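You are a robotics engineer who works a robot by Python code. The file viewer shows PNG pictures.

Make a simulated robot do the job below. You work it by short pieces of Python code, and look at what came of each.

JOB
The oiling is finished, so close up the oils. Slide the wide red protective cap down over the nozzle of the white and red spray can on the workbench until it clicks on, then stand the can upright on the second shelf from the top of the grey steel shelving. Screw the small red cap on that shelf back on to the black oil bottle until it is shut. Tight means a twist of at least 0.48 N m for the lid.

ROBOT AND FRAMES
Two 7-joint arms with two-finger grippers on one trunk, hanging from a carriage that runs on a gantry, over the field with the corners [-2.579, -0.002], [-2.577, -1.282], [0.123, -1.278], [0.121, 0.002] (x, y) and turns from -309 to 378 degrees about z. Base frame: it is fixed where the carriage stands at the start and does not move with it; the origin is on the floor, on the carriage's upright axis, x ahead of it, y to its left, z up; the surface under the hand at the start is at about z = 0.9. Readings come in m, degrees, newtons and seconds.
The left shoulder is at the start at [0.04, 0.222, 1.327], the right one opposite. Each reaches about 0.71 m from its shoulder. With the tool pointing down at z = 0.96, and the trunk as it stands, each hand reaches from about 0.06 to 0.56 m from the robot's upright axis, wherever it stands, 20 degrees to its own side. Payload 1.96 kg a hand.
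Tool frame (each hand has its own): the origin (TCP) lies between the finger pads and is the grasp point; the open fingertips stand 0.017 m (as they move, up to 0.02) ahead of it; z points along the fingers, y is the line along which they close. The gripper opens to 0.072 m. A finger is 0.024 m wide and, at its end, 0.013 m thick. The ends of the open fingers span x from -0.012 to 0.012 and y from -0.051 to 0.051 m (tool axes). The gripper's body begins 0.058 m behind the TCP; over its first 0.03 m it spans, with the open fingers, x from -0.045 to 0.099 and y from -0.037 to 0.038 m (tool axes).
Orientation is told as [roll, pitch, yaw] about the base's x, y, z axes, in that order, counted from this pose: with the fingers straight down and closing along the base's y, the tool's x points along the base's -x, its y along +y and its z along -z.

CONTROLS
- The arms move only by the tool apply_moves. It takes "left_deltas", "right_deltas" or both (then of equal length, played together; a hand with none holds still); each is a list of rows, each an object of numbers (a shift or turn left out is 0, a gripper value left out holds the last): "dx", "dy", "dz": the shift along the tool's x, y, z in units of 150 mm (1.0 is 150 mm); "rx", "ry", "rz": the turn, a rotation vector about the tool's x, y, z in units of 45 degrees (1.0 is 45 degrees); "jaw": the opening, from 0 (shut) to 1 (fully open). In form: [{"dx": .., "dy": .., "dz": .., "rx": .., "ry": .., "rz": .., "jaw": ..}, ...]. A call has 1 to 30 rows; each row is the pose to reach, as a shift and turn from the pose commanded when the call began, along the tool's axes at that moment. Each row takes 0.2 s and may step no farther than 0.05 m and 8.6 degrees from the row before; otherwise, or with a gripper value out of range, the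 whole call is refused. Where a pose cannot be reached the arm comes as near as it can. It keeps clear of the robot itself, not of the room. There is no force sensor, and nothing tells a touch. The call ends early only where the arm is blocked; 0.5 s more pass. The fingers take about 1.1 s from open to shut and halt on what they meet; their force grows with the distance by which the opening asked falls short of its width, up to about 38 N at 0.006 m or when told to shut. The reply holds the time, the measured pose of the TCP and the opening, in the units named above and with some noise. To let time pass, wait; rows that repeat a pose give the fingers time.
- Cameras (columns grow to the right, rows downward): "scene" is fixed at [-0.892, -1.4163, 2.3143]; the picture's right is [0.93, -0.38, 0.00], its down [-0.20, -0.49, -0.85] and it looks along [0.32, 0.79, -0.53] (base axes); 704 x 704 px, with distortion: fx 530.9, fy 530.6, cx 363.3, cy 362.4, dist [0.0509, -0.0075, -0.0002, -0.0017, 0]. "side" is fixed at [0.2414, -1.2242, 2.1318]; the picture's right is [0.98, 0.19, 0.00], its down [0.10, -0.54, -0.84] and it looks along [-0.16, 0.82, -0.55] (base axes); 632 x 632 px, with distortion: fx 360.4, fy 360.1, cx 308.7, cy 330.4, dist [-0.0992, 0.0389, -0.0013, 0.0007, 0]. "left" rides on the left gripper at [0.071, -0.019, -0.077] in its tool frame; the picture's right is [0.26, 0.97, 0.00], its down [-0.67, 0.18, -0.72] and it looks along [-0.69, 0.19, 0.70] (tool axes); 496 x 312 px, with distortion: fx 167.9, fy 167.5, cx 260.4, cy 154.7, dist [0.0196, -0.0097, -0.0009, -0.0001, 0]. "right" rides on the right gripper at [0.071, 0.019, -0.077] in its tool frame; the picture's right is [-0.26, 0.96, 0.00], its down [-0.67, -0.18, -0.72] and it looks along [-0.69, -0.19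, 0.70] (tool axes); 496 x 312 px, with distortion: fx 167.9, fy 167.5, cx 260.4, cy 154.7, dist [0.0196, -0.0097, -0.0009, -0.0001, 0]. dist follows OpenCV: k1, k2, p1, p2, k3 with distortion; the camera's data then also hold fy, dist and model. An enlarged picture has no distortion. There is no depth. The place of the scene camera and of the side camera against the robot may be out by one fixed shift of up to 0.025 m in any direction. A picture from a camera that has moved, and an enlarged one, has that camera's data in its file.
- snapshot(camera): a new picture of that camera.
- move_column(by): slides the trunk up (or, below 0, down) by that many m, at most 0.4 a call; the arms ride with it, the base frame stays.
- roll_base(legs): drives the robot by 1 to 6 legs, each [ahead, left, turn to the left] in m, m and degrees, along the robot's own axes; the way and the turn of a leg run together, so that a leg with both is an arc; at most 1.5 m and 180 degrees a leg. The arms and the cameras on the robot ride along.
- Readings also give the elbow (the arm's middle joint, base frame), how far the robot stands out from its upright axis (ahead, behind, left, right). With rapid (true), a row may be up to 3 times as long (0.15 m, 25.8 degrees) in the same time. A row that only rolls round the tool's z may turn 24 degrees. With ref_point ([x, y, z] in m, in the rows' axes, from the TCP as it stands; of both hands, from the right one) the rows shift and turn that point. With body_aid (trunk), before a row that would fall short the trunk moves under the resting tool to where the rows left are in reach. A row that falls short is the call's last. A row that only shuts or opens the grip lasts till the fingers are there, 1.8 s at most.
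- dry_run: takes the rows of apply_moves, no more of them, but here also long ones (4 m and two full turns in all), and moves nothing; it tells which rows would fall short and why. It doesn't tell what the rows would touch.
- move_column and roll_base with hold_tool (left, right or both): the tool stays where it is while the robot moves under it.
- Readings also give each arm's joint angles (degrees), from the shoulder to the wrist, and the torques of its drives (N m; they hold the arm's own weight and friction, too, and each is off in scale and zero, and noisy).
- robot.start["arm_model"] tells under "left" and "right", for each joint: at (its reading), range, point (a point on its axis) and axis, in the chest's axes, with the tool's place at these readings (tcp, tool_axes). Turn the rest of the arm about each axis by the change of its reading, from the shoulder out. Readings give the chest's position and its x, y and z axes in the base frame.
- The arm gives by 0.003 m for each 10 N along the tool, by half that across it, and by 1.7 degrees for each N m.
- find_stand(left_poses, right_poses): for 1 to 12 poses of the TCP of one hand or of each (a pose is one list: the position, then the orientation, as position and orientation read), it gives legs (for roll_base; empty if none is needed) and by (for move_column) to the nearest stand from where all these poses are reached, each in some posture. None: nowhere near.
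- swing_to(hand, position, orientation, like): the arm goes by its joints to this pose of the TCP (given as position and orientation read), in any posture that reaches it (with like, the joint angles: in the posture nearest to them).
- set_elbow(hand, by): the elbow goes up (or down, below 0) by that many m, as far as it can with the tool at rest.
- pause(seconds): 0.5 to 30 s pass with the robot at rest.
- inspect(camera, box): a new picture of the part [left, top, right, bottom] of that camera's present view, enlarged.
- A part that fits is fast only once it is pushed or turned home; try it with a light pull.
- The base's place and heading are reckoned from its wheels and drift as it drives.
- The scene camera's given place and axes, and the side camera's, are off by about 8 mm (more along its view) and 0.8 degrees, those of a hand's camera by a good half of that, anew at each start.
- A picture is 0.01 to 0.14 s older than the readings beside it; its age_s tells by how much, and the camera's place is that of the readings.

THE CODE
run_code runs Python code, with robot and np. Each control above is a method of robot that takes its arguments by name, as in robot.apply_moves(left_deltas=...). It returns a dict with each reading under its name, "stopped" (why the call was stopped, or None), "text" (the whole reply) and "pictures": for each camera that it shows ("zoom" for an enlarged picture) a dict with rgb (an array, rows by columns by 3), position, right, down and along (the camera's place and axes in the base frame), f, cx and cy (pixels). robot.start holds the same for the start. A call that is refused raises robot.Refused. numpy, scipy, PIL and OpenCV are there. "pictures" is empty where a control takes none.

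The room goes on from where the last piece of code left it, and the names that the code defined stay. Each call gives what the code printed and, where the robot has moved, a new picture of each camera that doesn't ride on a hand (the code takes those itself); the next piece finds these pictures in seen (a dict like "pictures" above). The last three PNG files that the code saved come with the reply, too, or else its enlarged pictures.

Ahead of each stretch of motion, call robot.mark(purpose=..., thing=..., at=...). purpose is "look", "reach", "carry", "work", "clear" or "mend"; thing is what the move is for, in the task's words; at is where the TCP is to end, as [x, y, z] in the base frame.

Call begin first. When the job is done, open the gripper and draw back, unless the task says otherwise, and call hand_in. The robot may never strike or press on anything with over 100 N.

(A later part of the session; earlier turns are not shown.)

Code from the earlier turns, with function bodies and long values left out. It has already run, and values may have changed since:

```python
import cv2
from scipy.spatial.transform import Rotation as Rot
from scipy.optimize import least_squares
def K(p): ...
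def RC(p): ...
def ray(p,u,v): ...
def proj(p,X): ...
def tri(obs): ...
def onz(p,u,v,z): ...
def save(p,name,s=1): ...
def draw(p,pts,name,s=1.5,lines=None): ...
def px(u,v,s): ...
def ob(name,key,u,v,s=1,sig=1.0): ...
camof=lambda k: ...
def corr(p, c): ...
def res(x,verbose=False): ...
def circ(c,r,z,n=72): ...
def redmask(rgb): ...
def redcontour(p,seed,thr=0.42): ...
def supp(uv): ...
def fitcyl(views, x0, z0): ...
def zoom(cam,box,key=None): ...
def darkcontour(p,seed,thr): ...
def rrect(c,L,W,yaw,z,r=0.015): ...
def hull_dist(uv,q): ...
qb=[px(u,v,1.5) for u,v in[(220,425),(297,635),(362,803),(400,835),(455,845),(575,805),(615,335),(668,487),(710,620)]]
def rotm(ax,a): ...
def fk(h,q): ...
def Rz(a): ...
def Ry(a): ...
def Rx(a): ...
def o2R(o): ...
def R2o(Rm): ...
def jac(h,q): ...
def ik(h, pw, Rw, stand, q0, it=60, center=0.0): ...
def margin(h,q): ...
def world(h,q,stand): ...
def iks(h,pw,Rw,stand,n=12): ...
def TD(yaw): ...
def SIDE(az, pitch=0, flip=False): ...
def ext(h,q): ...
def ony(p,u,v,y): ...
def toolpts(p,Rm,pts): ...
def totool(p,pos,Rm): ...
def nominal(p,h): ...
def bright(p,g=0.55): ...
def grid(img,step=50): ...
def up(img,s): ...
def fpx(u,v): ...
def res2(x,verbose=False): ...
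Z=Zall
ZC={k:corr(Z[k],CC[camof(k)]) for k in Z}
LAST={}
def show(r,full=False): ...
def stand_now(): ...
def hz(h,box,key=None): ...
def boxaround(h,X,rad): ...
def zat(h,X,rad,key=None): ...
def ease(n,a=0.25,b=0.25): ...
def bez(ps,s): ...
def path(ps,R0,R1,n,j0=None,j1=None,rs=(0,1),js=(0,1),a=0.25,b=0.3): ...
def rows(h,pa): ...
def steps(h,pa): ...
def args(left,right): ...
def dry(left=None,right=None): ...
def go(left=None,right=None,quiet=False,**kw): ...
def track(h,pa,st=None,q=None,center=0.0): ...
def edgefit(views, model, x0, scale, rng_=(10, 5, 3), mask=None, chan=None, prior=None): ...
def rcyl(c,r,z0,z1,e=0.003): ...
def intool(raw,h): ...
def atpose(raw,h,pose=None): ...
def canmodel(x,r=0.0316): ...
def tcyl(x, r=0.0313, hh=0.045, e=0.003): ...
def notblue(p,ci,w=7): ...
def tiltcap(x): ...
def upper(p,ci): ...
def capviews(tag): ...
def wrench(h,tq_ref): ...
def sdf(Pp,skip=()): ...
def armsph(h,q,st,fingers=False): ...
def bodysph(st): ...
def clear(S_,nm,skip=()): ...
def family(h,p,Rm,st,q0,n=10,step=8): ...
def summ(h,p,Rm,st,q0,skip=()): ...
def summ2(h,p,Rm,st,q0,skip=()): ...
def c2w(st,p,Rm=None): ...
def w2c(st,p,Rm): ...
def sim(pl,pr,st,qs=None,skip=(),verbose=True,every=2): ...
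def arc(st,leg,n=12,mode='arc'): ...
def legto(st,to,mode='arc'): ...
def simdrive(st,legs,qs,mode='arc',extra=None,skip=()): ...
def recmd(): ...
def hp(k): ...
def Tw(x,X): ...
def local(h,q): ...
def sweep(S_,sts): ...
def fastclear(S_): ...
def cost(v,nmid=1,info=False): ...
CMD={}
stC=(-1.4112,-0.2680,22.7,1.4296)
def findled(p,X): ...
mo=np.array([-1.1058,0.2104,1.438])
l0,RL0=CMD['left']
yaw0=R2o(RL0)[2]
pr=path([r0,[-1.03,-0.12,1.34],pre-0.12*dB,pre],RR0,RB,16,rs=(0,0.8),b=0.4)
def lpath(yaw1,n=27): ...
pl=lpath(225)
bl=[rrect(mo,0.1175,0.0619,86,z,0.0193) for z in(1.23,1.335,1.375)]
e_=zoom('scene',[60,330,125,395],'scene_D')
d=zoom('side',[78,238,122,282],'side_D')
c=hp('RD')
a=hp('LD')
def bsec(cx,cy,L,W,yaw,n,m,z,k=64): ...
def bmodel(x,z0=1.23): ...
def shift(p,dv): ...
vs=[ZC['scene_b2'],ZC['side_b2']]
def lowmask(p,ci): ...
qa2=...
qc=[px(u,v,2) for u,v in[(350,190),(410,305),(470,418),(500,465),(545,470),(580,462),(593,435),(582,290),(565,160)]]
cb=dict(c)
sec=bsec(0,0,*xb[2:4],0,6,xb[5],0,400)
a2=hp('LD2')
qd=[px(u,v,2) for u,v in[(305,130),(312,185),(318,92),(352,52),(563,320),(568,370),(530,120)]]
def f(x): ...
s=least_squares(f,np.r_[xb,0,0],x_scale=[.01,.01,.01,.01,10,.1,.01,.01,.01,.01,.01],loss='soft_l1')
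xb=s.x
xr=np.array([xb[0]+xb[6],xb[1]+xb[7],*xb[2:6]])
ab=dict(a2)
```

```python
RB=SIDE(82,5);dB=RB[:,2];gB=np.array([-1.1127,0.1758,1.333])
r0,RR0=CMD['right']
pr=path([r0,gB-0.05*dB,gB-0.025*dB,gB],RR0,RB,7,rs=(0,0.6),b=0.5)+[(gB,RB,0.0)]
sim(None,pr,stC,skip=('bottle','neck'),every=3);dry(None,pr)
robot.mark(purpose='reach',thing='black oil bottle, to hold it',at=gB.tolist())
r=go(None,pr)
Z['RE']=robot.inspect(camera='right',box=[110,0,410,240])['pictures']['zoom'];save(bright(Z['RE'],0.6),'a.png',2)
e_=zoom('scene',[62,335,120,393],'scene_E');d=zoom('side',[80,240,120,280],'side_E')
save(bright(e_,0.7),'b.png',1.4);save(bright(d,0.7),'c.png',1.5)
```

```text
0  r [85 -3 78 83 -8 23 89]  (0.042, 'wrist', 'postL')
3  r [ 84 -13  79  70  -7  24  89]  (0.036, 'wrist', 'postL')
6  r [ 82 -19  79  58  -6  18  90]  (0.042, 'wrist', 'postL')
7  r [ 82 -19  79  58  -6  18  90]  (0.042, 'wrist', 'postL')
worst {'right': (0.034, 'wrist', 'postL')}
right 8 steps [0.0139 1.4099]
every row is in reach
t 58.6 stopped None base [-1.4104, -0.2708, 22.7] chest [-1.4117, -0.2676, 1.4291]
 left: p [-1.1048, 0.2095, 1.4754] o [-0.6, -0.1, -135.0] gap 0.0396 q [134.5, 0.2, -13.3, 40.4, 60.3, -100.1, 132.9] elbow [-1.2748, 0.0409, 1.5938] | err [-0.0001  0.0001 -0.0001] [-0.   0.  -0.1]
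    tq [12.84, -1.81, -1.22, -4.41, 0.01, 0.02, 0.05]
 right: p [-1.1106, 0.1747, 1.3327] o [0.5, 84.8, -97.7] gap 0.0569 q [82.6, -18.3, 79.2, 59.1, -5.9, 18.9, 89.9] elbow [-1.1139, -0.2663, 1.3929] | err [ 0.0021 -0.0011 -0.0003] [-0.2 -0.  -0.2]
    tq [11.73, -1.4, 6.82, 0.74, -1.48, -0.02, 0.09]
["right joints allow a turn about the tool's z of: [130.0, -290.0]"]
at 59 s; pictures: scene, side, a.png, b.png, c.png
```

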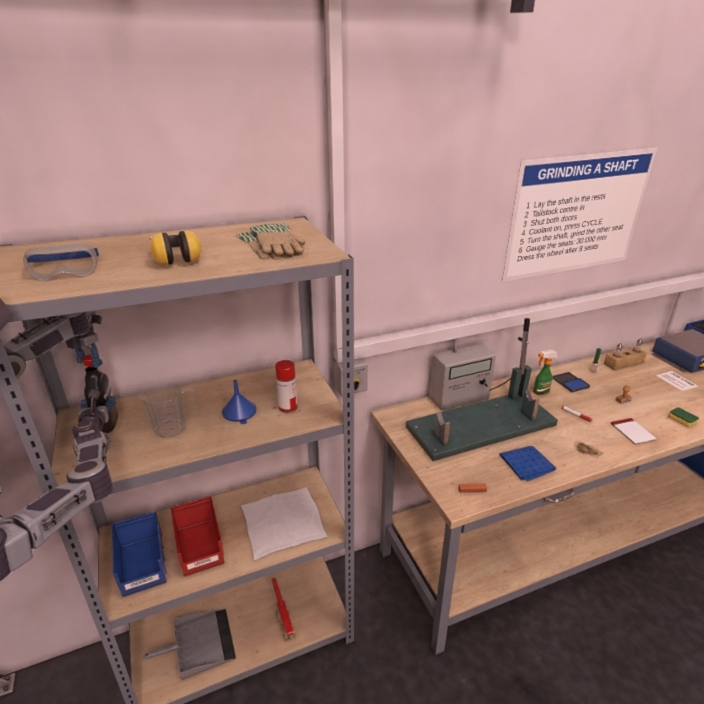

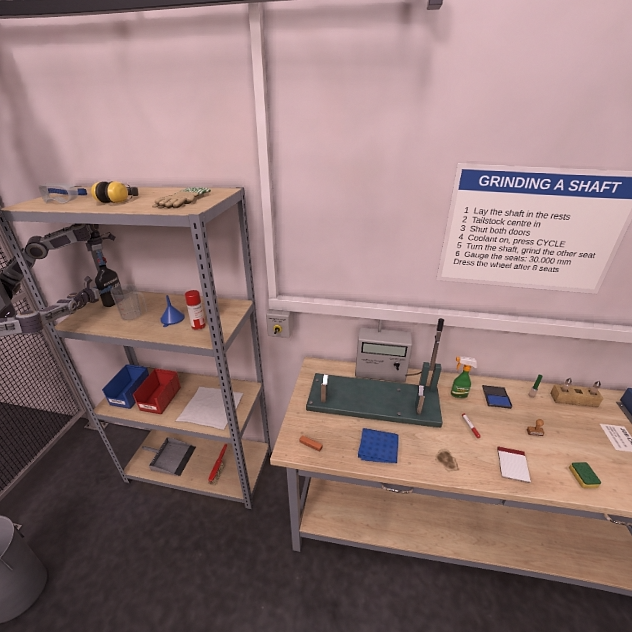

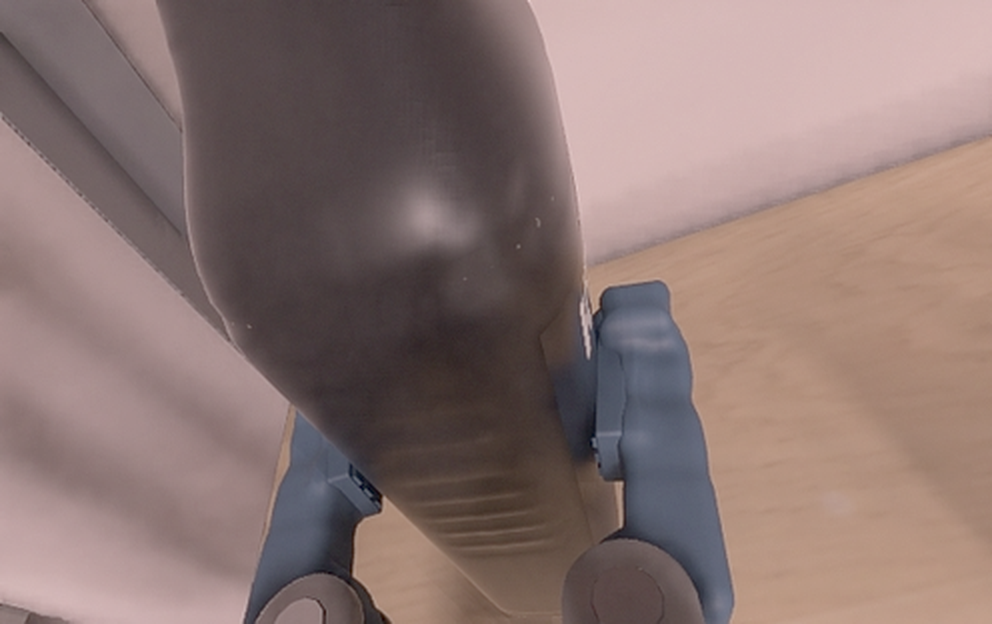

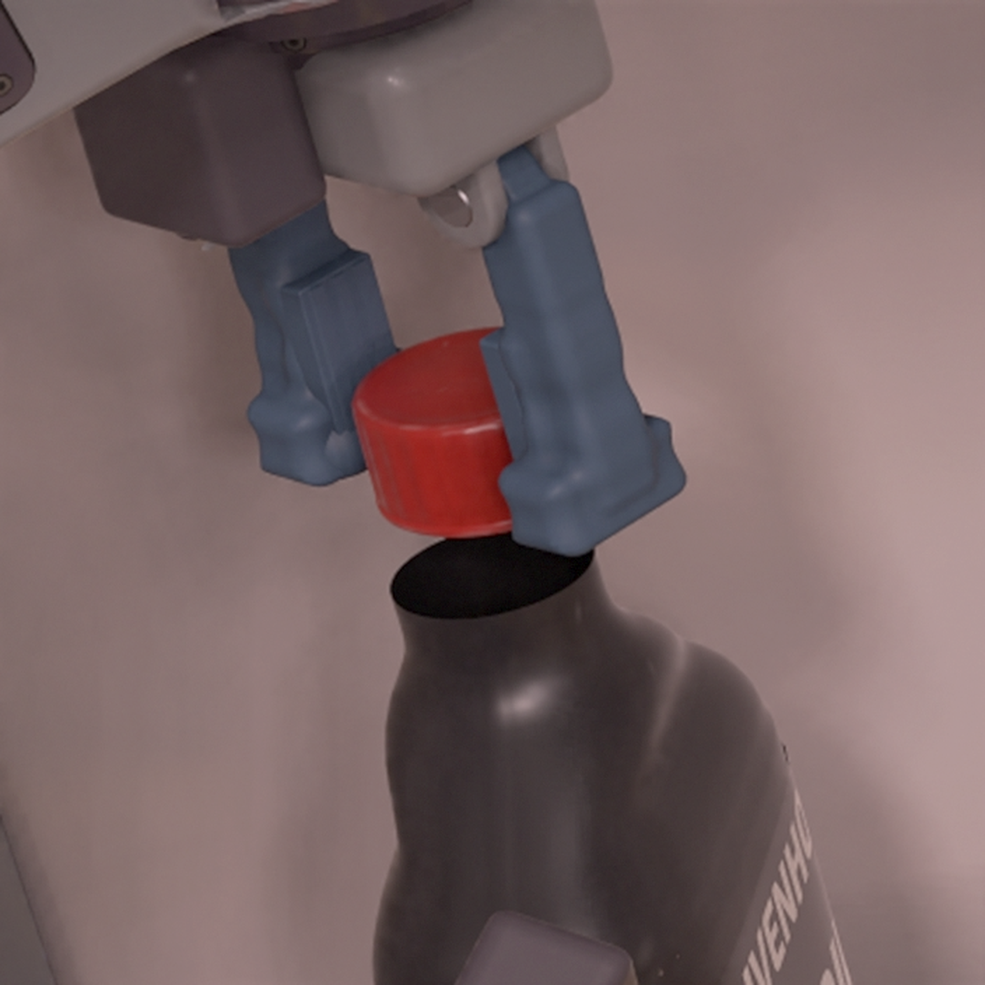

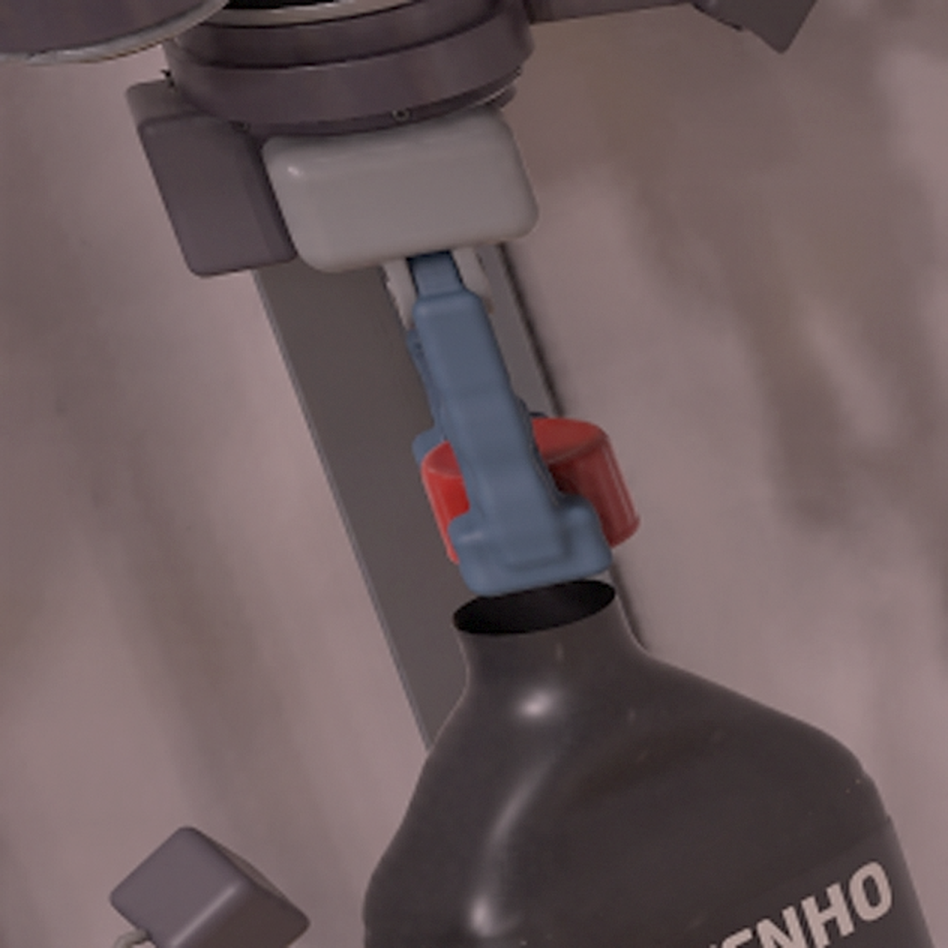

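```python
e_,d=ZC['scene_E'],ZC['side_E']
def blackrim(p,seed,thr=None):
    g=cv2.GaussianBlur(p['rgb'].astype(float).mean(2),(0,0),1);s0=g[int(seed[1]),int(seed[0])];return darkcontour(p,(int(seed[0]),int(seed[1])),thr or s0+7)
cs=[blackrim(e_,px(490,585,1.4)),blackrim(d,px(535,612,1.5))]
cs[0]=cs[0][cs[0][:,1]>px(0,562,1.4)[1]];cs[1]=cs[1][cs[1][:,1]>px(0,603,1.5)[1]]
f=lambda x:np.concatenate([hull_dist(proj(p,circ(x,x[3],x[2])),c) for p,c in zip((e_,d),cs)])
s=least_squares(f,[-1.105,0.211,1.427,0.0165],x_scale=0.01,loss='cauchy');xm=s.x;print('mouth',xm,np.median(np.abs(f(xm))))
q1=[px(u,v,1.4) for u,v in[(352,402),(365,455),(378,508),(400,527),(450,537),(500,533),(375,368),(420,343),(475,330)]]
q2=[px(u,v,1.5) for u,v in[(421,467),(437,515),(452,557),(432,450),(560,418),(595,425),(607,436),(625,485),(639,522),(622,541)]]
def capm(x): return rcyl([0,0],0.0192,0,0.0212,0.002)@Rot.from_rotvec([x[3],x[4],0]).as_matrix().T+x[:3]
f=lambda x:np.r_[hull_dist(proj(e_,capm(x)),q1),hull_dist(proj(d,capm(x)),q2),x[3]/0.01,x[4]/0.01]
s=least_squares(f,[-1.104,0.218,1.443,0,0],x_scale=0.01);xc=s.x;print('cap bottom',xc,f(xc).round(1))
axp,e=tri([(e_,*px(459.5,418.5,1.4)),(d,*px(503.5,475,1.5))]);print('axis',axp,e)
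RL=CMD['left'][1];capc=xc[:3]+[0,0,0.01];print('cap - axis in tool',RL.T@(capc-axp),'cap - mouth',xc[:3]-xm[:3])
pv,e=ray(e_,*px(458,207,1.4));print('pivot pred',(proj(e_,axp+RL@(np.array([-0.0088,0.0235,-0.0472])-[0,0,0.009]))+.5)*1.4)
ls=[circ(xm,xm[3],xm[2]),circ(xc,0.0192,xc[2]),circ(xc,0.0192,xc[2]+0.0192),np.array([axp+RL@[0,0,0.02],axp-RL@[0,0,0.12]])]
for p,n,s_ in((e_,'a.png',1.4),(d,'b.png',1.5)):
    q=dict(p);q['rgb']=bright(p,0.7);draw(q,[],n,s_,ls)
```

```text
mouth [-1.1064  0.2115  1.4272  0.0164] 0.304742639918004
cap bottom [-1.1027  0.2178  1.4422  0.0159  0.0072] [-0.2 -1.   0.8  0.   0.7  1.2  0.3  0.9  0.7  0.4 -0.   0.5  0.5  0.3  0.5 -0.2 -0.2  1.2  0.4  1.6  0.7]
axis [-1.1048  0.2146  1.4577] [0.00029542180541213567, 0.0002954218054120483]
cap - axis in tool [ 0.0038 -0.0008  0.0056] cap - mouth [0.0037 0.0064 0.0149]
pivot pred [[447.546  193.5807]]
at 59 s; pictures: a.png, b.png
```

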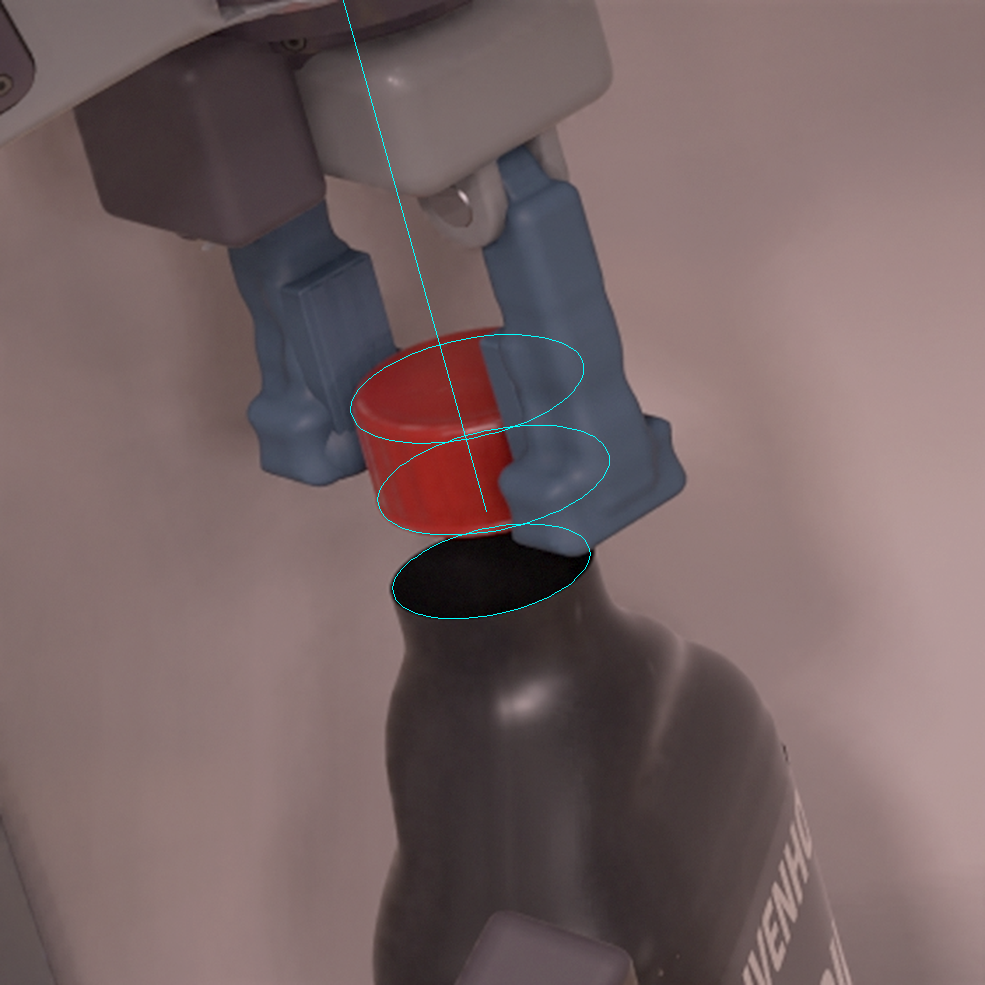

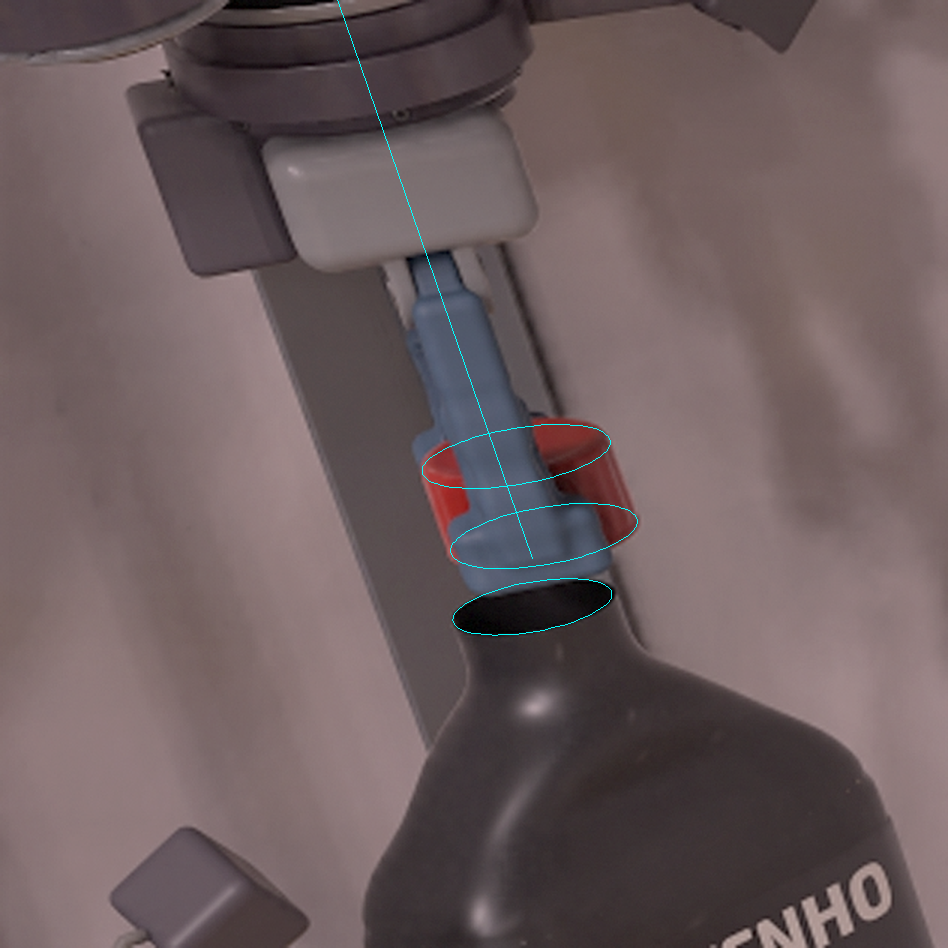

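```python
offT=np.array([0.0036,0,0])
l0,RL0=CMD['left'];cap0=l0+RL0@offT
cax=cap0[:2]-[0.0037,0.0064]-(TD(225)@[0,0,0.02]-RL0@[0,0,0.02])[:2]
def capose(yaw,z,c=None): 
    Rm=TD(yaw);return np.r_[cax if c is None else c,z]-Rm@offT,Rm
zrim=l0[2]-0.0149   # TCP height at which the cap's lower edge is level with the rim
pA,RA_=capose(225,zrim-0.006)
pl=path([l0,pA+[0,0,0.018],pA+[0,0,0.012],pA],RL0,RA_,6,rs=(0,0.5),b=0.5)
tqL=np.array(LAST['left_joint torques'])
robot.mark(purpose='carry',thing='small red cap on to the neck of the black oil bottle',at=pA.tolist())
r=go(pl);print(wrench('left',tqL))
def botviews(tag,name='a.png'):
    e_=zoom('scene',[66,340,120,394],'scene_'+tag);d=zoom('side',[82,244,120,282],'side_'+tag)
    save(np.hstack([bright(e_,0.7)[:632],bright(d,0.7)]),name);return e_,d
e_,d=botviews('F')
```

```text
t 60.3 stopped None base [-1.4104, -0.2708, 22.7] chest [-1.4122, -0.2669, 1.4285]
 left: p [-1.1082, 0.2049, 1.4577] o [-0.1, 0.5, -134.8] gap 0.0396 q [137.1, 2.5, -3.2, 46.6, 69.8, -90.2, 128.5] elbow [-1.2849, 0.0438, 1.5994] | err [0.0004 0.0018 0.0031] [ 0.4 -0.3  0.2]
    tq [10.32, -1.75, 0.67, -2.49, 0.01, -0.25, 0.02]
 right: p [-1.1105, 0.1745, 1.3327] o [0.0, 84.8, -98.3] gap 0.0569 q [82.5, -18.2, 79.2, 59.3, -6.0, 19.0, 89.9] elbow [-1.1114, -0.2653, 1.393] | err [ 0.0022 -0.0013 -0.0003] [-0.2  0.  -0.3]
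    tq [11.64, -1.35, 6.85, 0.39, -2.08, -0.08, -0.06]
["left joints allow a turn about the tool's z of: [360.0, -60.0]"]
(array([ -0.2,  -4.5, -10.5]), array([ 0.54, -0.88, -0.05]))
at 60 s; pictures: scene, side, a.png
```

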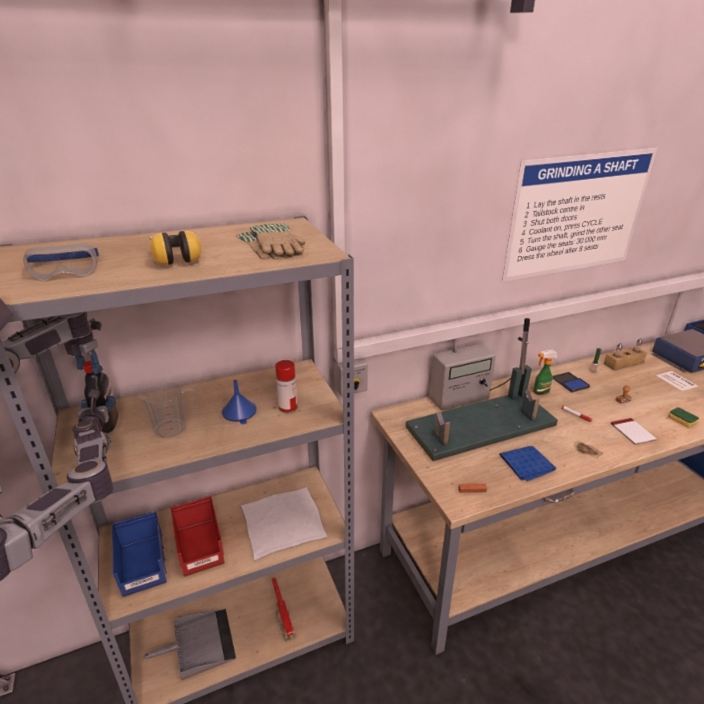

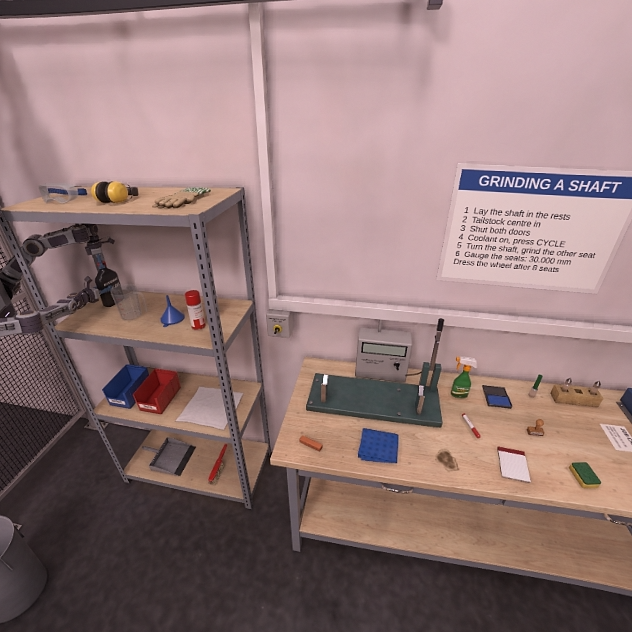

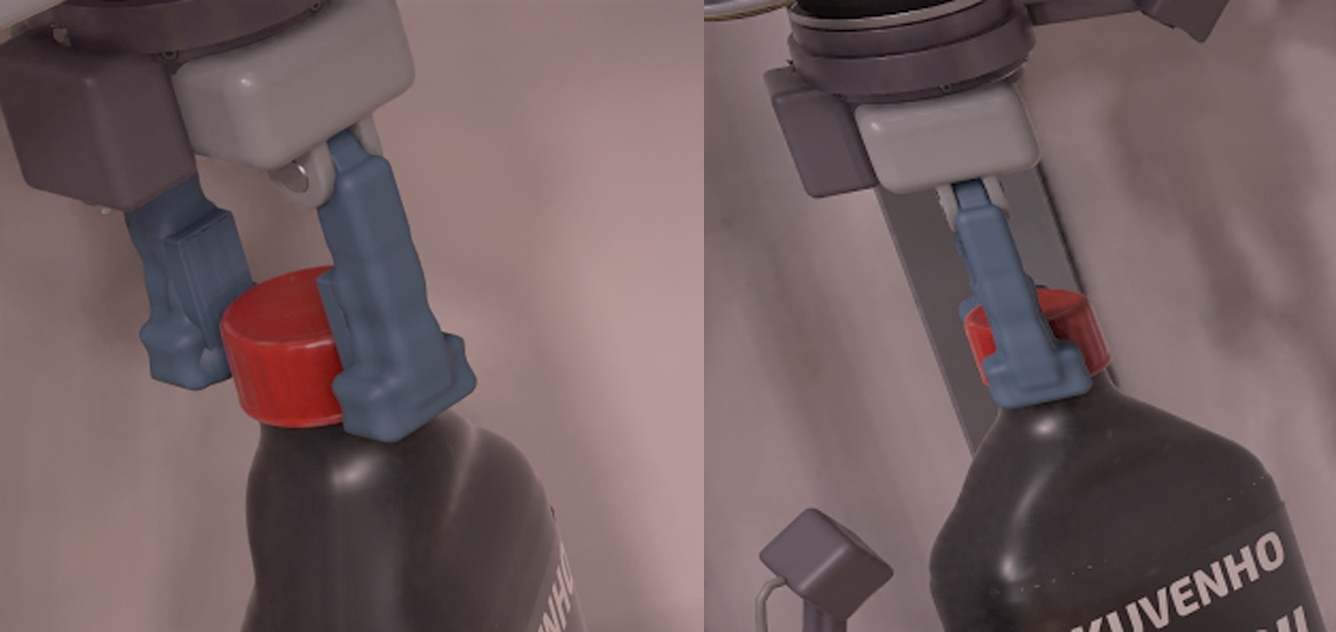

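```python
def redpts(p,c0,thr=0.33):
    m=(cv2.GaussianBlur(redmask(p['rgb']),(0,0),0.8)>thr).astype(np.uint8)
    cs,_=cv2.findContours(m,cv2.RETR_EXTERNAL,cv2.CHAIN_APPROX_NONE);pts=np.vstack([c[:,0,:] for c in cs if len(c)>25]).astype(float)
    pts=pts[np.linalg.norm(pts-proj(p,c0)[0],axis=1)<140]
    return np.array([q for q in pts if notblue(p,q,5)])
def fitcap(e_,d,x0,tilt=0.02):
    Q=[redpts(p,np.array(x0[:3])+[0,0,0.01]) for p in(e_,d)]
    f=lambda x:np.r_[hull_dist(proj(e_,capm(x)),Q[0])+0.5,hull_dist(proj(d,capm(x)),Q[1])+0.5,x[3]/tilt,x[4]/tilt]
    s=least_squares(f,x0,x_scale=0.01,loss='soft_l1');s=least_squares(f,s.x,x_scale=0.01,loss='cauchy');return s.x,np.median(np.abs(f(s.x)))
x0,e=fitcap(ZC['scene_E'],ZC['side_E'],xc);print('before',x0,e)
x,e=fitcap(e_,d,np.r_[xm[:2],xm[2]-0.003,0,0]);print('now',x,e,'rel mouth',x[:3]-xm[:3],'tilt',np.degrees(x[3:]))
ls=[circ(xm,xm[3],xm[2]),circ(x,0.0192,x[2]),circ(x,0.0192,x[2]+0.0192)]
for p,n,s_ in((e_,'a.png',1.4),(d,'b.png',1.5)):
    q=dict(p);q['rgb']=bright(p,0.7);draw(q,[],n,s_,ls)
Z['LF']=robot.inspect(camera='left',box=[190,40,350,190])['pictures']['zoom'];save(bright(Z['LF'],0.6),'c.png',2)
```

```text
before [-1.1028  0.2175  1.4423  0.0823  0.0547] 0.5448977338364216
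now [-1.1065  0.2119  1.4243  0.063   0.0291] 0.4120395546023303 rel mouth [-0.0001  0.0004 -0.0029] tilt [3.6124 1.6695]
at 60 s; pictures: a.png, b.png, c.png
```

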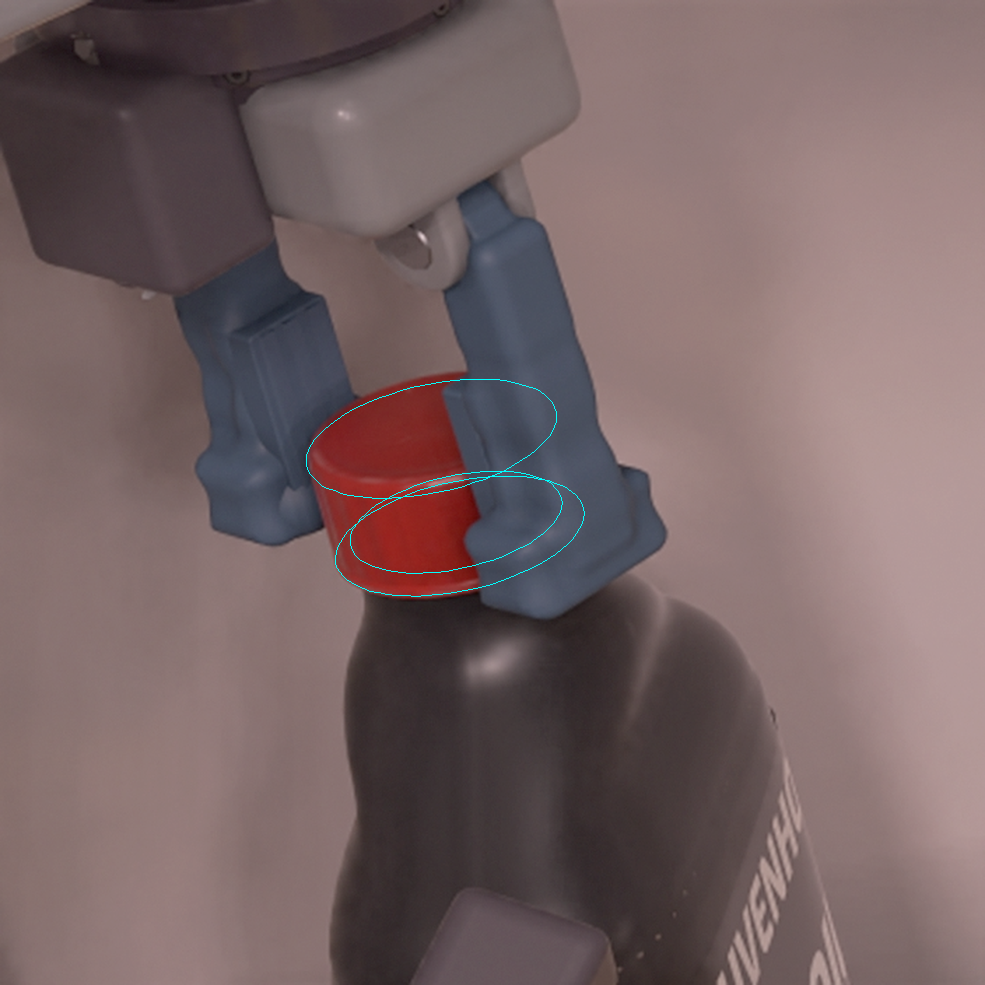

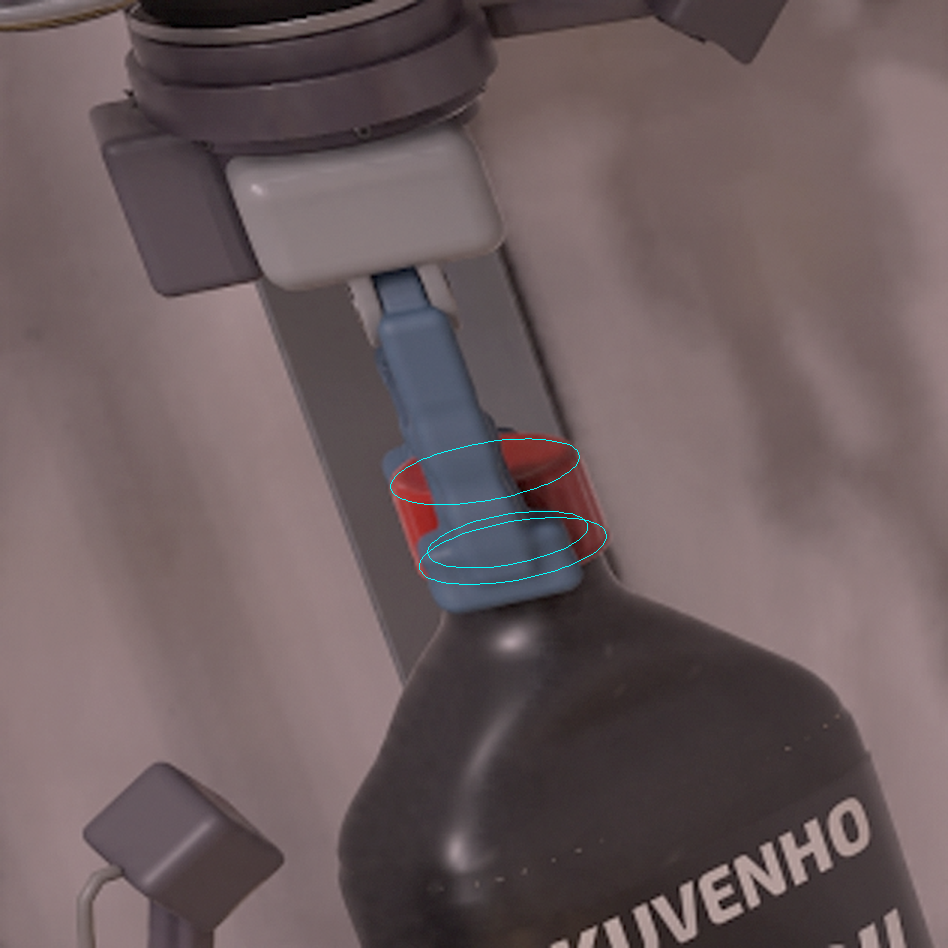

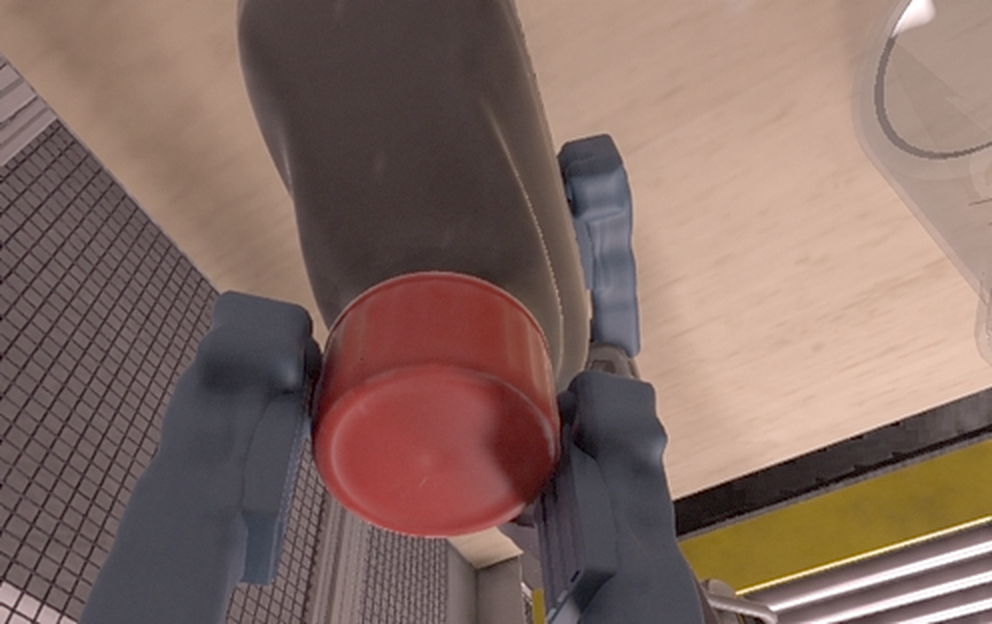

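```python
cax=cax+[0.0001,0.0006]
yaw=225.;zc=pA[2]
def screw(dyaw,dz,n,a=0.08,b=0.08):
    global yaw,zc
    s=ease(n,a,b);pa=[(*capose(yaw-dyaw*u,zc+dz*u),None) for u in s];return pa
pl=screw(232,-0.0012,30,0.07,0.07)
qs=sim(pl,None,stC,skip=('neck','bottle'),every=6);dry(pl)
```

```text
0  l [137   3  -2  47  69 -89 126]  (0.038, 'elbow', 'postL')
6  l [144   6   0  57  51 -84  97]  (0.05, 'elbow', 'postL')
12  l [147   7  -4  63  28 -83  67]  (0.057, 'elbow', 'postL')
18  l [148   7 -10  65   5 -83  36]  (0.061, 'elbow', 'postL')
24  l [147   7 -15  63 -17 -83   6]  (0.064, 'elbow', 'postL')
29  l [146   8 -18  61 -33 -83 -16]  (0.068, 'elbow', 'postL')
worst {'left': (0.038, 'elbow', 'postL')}
left 30 steps [0.0007 8.1478]
every row is in reach
at 60 s; pictures: scene, side
```

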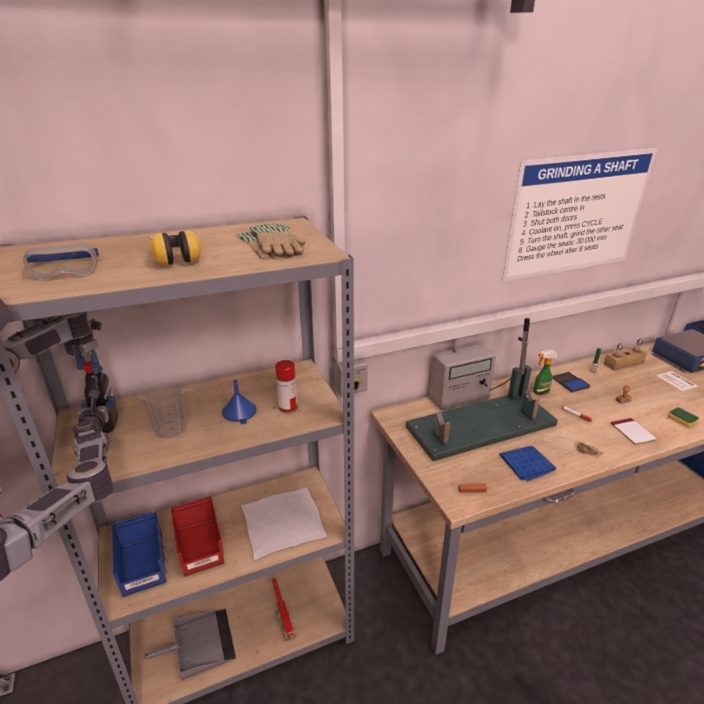

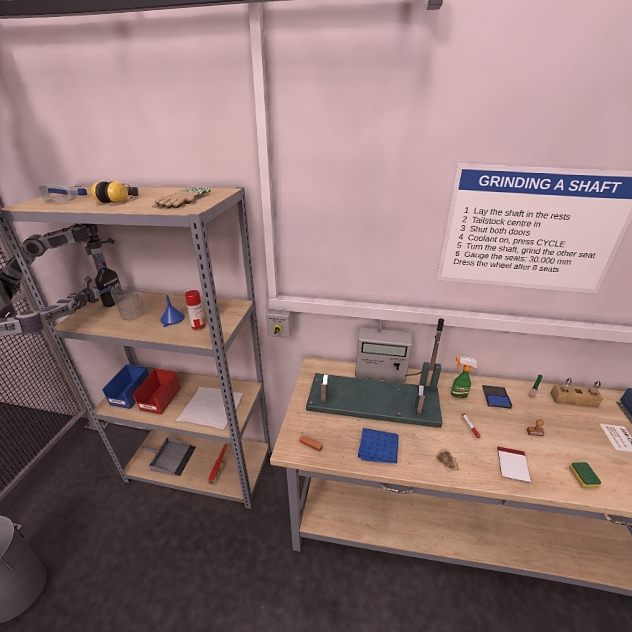

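```python
def doscrew(dyaw,dz,n,a=0.1,b=0.1):
    global yaw,zc
    pa=screw(dyaw,dz,n,a,b);r=go(pa,quiet=True);yaw-=dyaw;zc+=dz
    Rm=o2R(r['left_orientation']);er=np.degrees(Rot.from_matrix(Rm@CMD['left'][1].T).as_rotvec())
    cp=np.array(r['left_position'])+Rm@offT
    print(f"turned {225-yaw:.0f} t {r['time']} cap err {(cp-np.r_[cax,zc]).round(4)} z {cp[2]:.4f} rot err {er.round(1)} gap {r['left_finger_gap']} q {r['left_joint angles']} tq {r['left_joint torques']}")
    print('   right',r['right_position'],np.degrees(Rot.from_matrix(o2R(r['right_orientation'])@CMD['right'][1].T).as_rotvec()).round(1),r['right_finger_gap'],r['right_joint torques']);return r
robot.mark(purpose='work',thing='small red cap: screw it on to the black oil bottle',at=[*cax,zc-0.003])
r=doscrew(120,-0.0006,16)
e_,d=botviews('G');x,e=fitcap(e_,d,np.r_[xm[:2],xm[2]-0.004,0,0],0.003);print('cap rel mouth',x[:3]-xm[:3],e)
```

```text
["left joints allow a turn about the tool's z of: [320.0, -180.0]"]
turned 120 t 64.1 cap err [-0.0008  0.0026  0.0022] z 1.4562 rot err [-0.1 -0.1  0.1] gap 0.0396 q [147.6, 6.9, -6.6, 63.3, 19.4, -83.3, 53.9] tq [10.1, -2.95, 0.43, -3.47, -0.23, -0.07, -0.02]
   right [-1.1106, 0.1746, 1.3327] [-0.2 -0.  -0.4] 0.0569 [11.65, -2.13, 7.21, 0.27, -2.0, -0.2, -0.02]
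cap rel mouth [ 0.0002  0.0007 -0.0043] 0.589823328073237
at 64 s; pictures: scene, side, a.png
```

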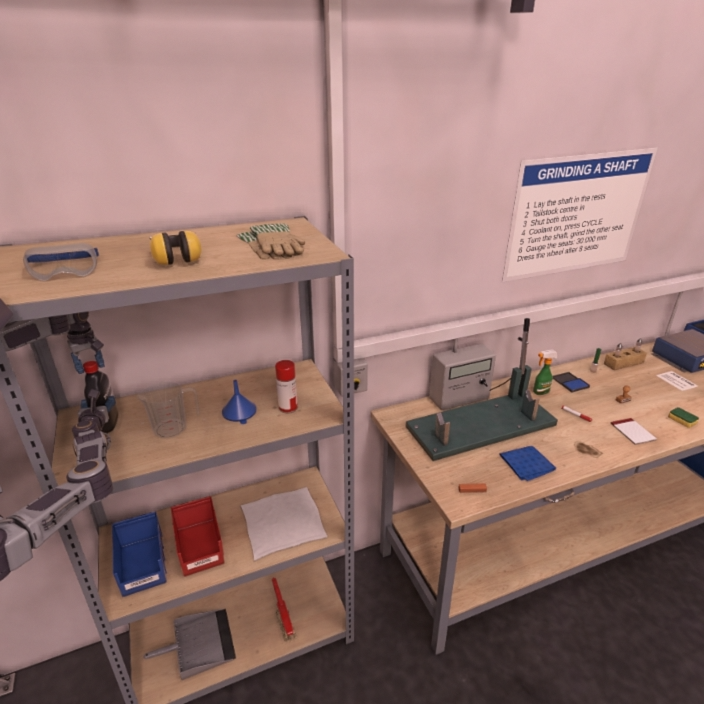

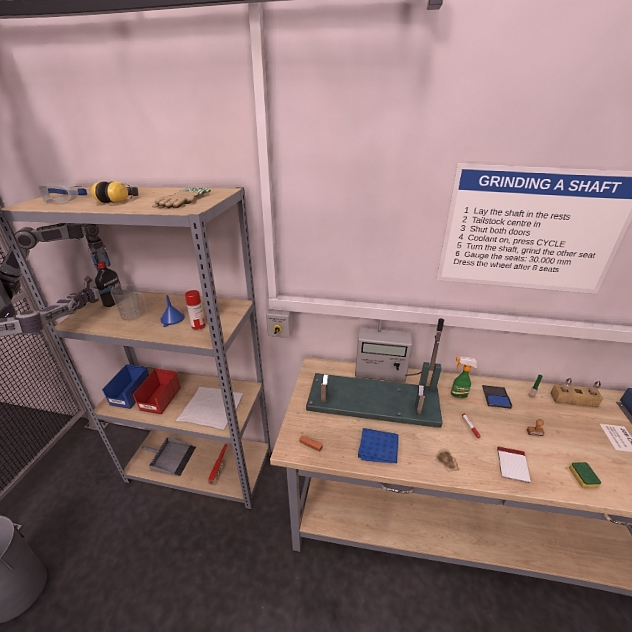

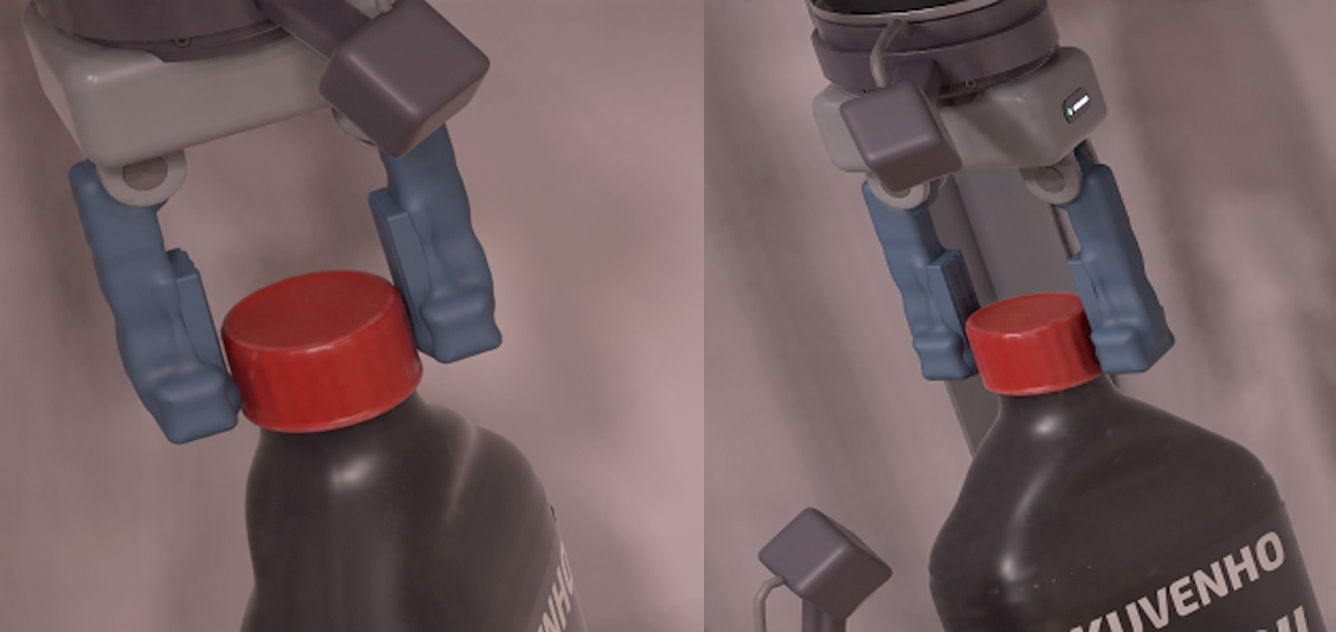

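```python
log=[]
r=doscrew(135,-0.0012,18);log.append((225-yaw,r['left_joint torques'][6]))
while not r['stopped'] and r['left_joint torques'][6]>-0.16 and 225-yaw<400 and r['left_joint angles'][6]>-140:
    r=doscrew(24,-0.00025,3,0,0);log.append((225-yaw,r['left_joint torques'][6]))
print(log)
e_,d=botviews('H');x,e=fitcap(e_,d,np.r_[xm[:2],xm[2]-0.006,0,0],0.003);print('cap rel mouth',x[:3]-xm[:3],e)
```

```text
["left joints allow a turn about the tool's z of: [180.0, -310.0]"]
turned 255 t 68.1 cap err [0.0011 0.0027 0.0024] z 1.4552 rot err [-0.2 -0.3  1.1] gap 0.0396 q [144.8, 8.8, -18.5, 58.5, -40.9, -83.9, -30.9] tq [9.92, -2.74, -0.25, -3.1, -0.49, -0.13, -0.46]
   right [-1.1108, 0.1746, 1.3327] [-0.2 -0.1 -0.9] 0.0569 [11.45, -0.79, 7.01, 0.34, -1.87, -0.14, 0.02]
[(255.0, -0.46)]
cap rel mouth [ 0.0004  0.0008 -0.006 ] 0.47477643903243916
at 68 s; pictures: scene, side, a.png
```

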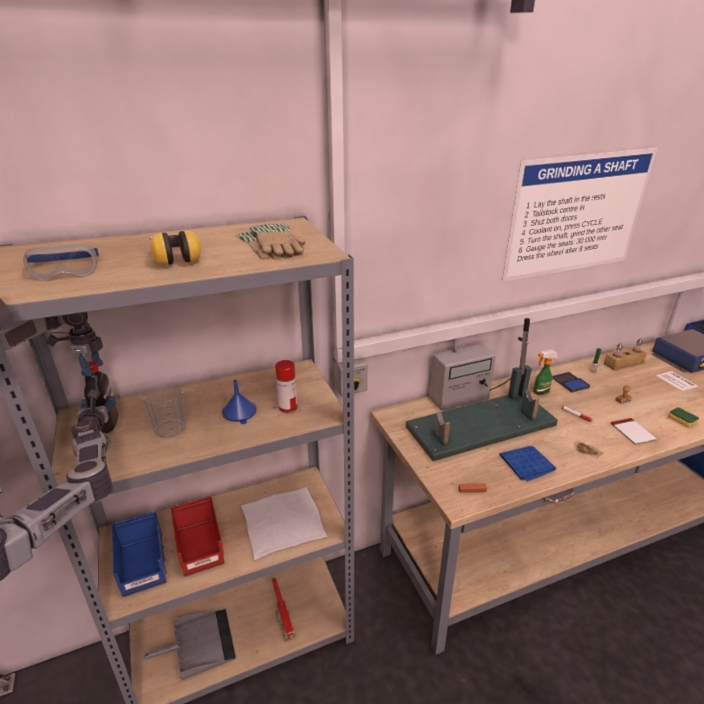

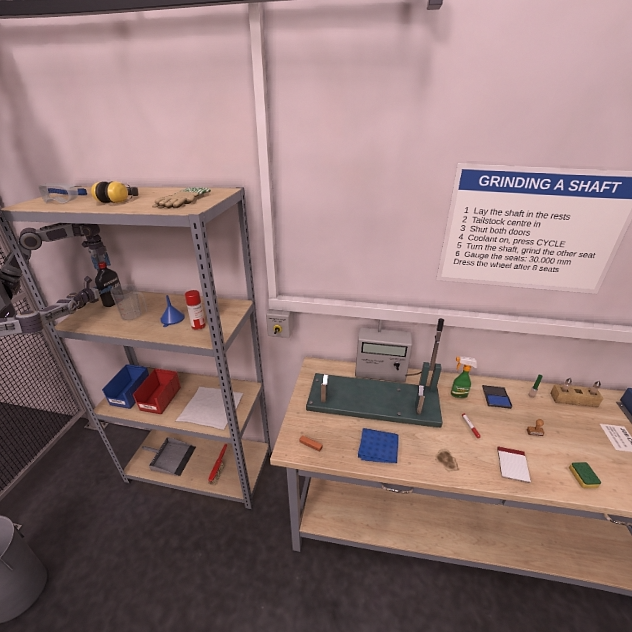

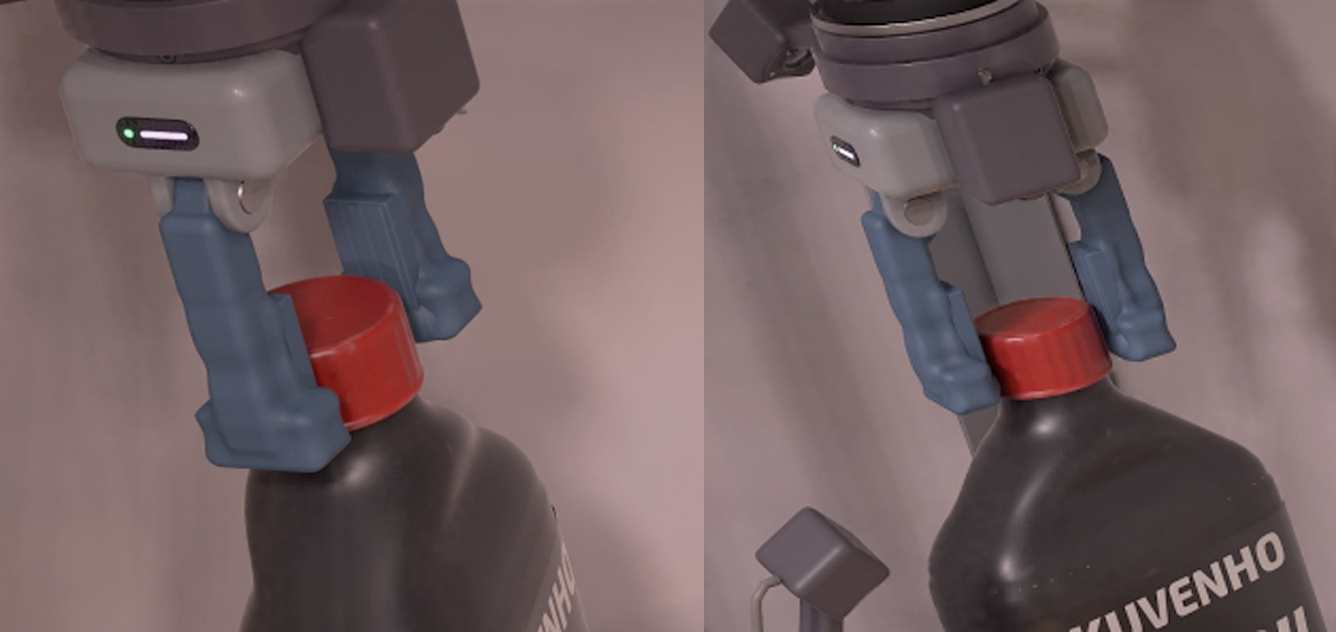

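```python
Z['LH0']=robot.inspect(camera='left',box=[220,100,290,175])['pictures']['zoom']
r=doscrew(7,0,2,0,0)
Z['LH1']=robot.inspect(camera='left',box=[220,100,290,175])['pictures']['zoom']
def con(p):
    g=p['rgb'].astype(float).mean(2);g=g-cv2.GaussianBlur(g,(0,0),8);return np.clip(128+g*14,0,255).astype(np.uint8)
save(np.vstack([np.hstack([bright(Z[k],0.6) for k in('LH0','LH1')]),np.hstack([np.dstack([con(Z[k])]*3) for k in('LH0','LH1')])]),'a.png',1.3)
```

```text
["left joints allow a turn about the tool's z of: [180.0, -320.0]"]
turned 262 t 69.1 cap err [0.0011 0.0026 0.0023] z 1.4551 rot err [-0.1 -0.3  1.3] gap 0.0396 q [144.4, 9.1, -18.8, 57.6, -43.9, -84.2, -35.1] tq [9.61, -2.72, 0.43, -3.45, -0.67, -0.38, -0.69]
   right [-1.1109, 0.1747, 1.3327] [-0.3 -0.1 -1.2] 0.0569 [11.16, -0.97, 7.11, -0.28, -1.75, -0.3, 0.03]
at 69 s; pictures: scene, side, a.png
```

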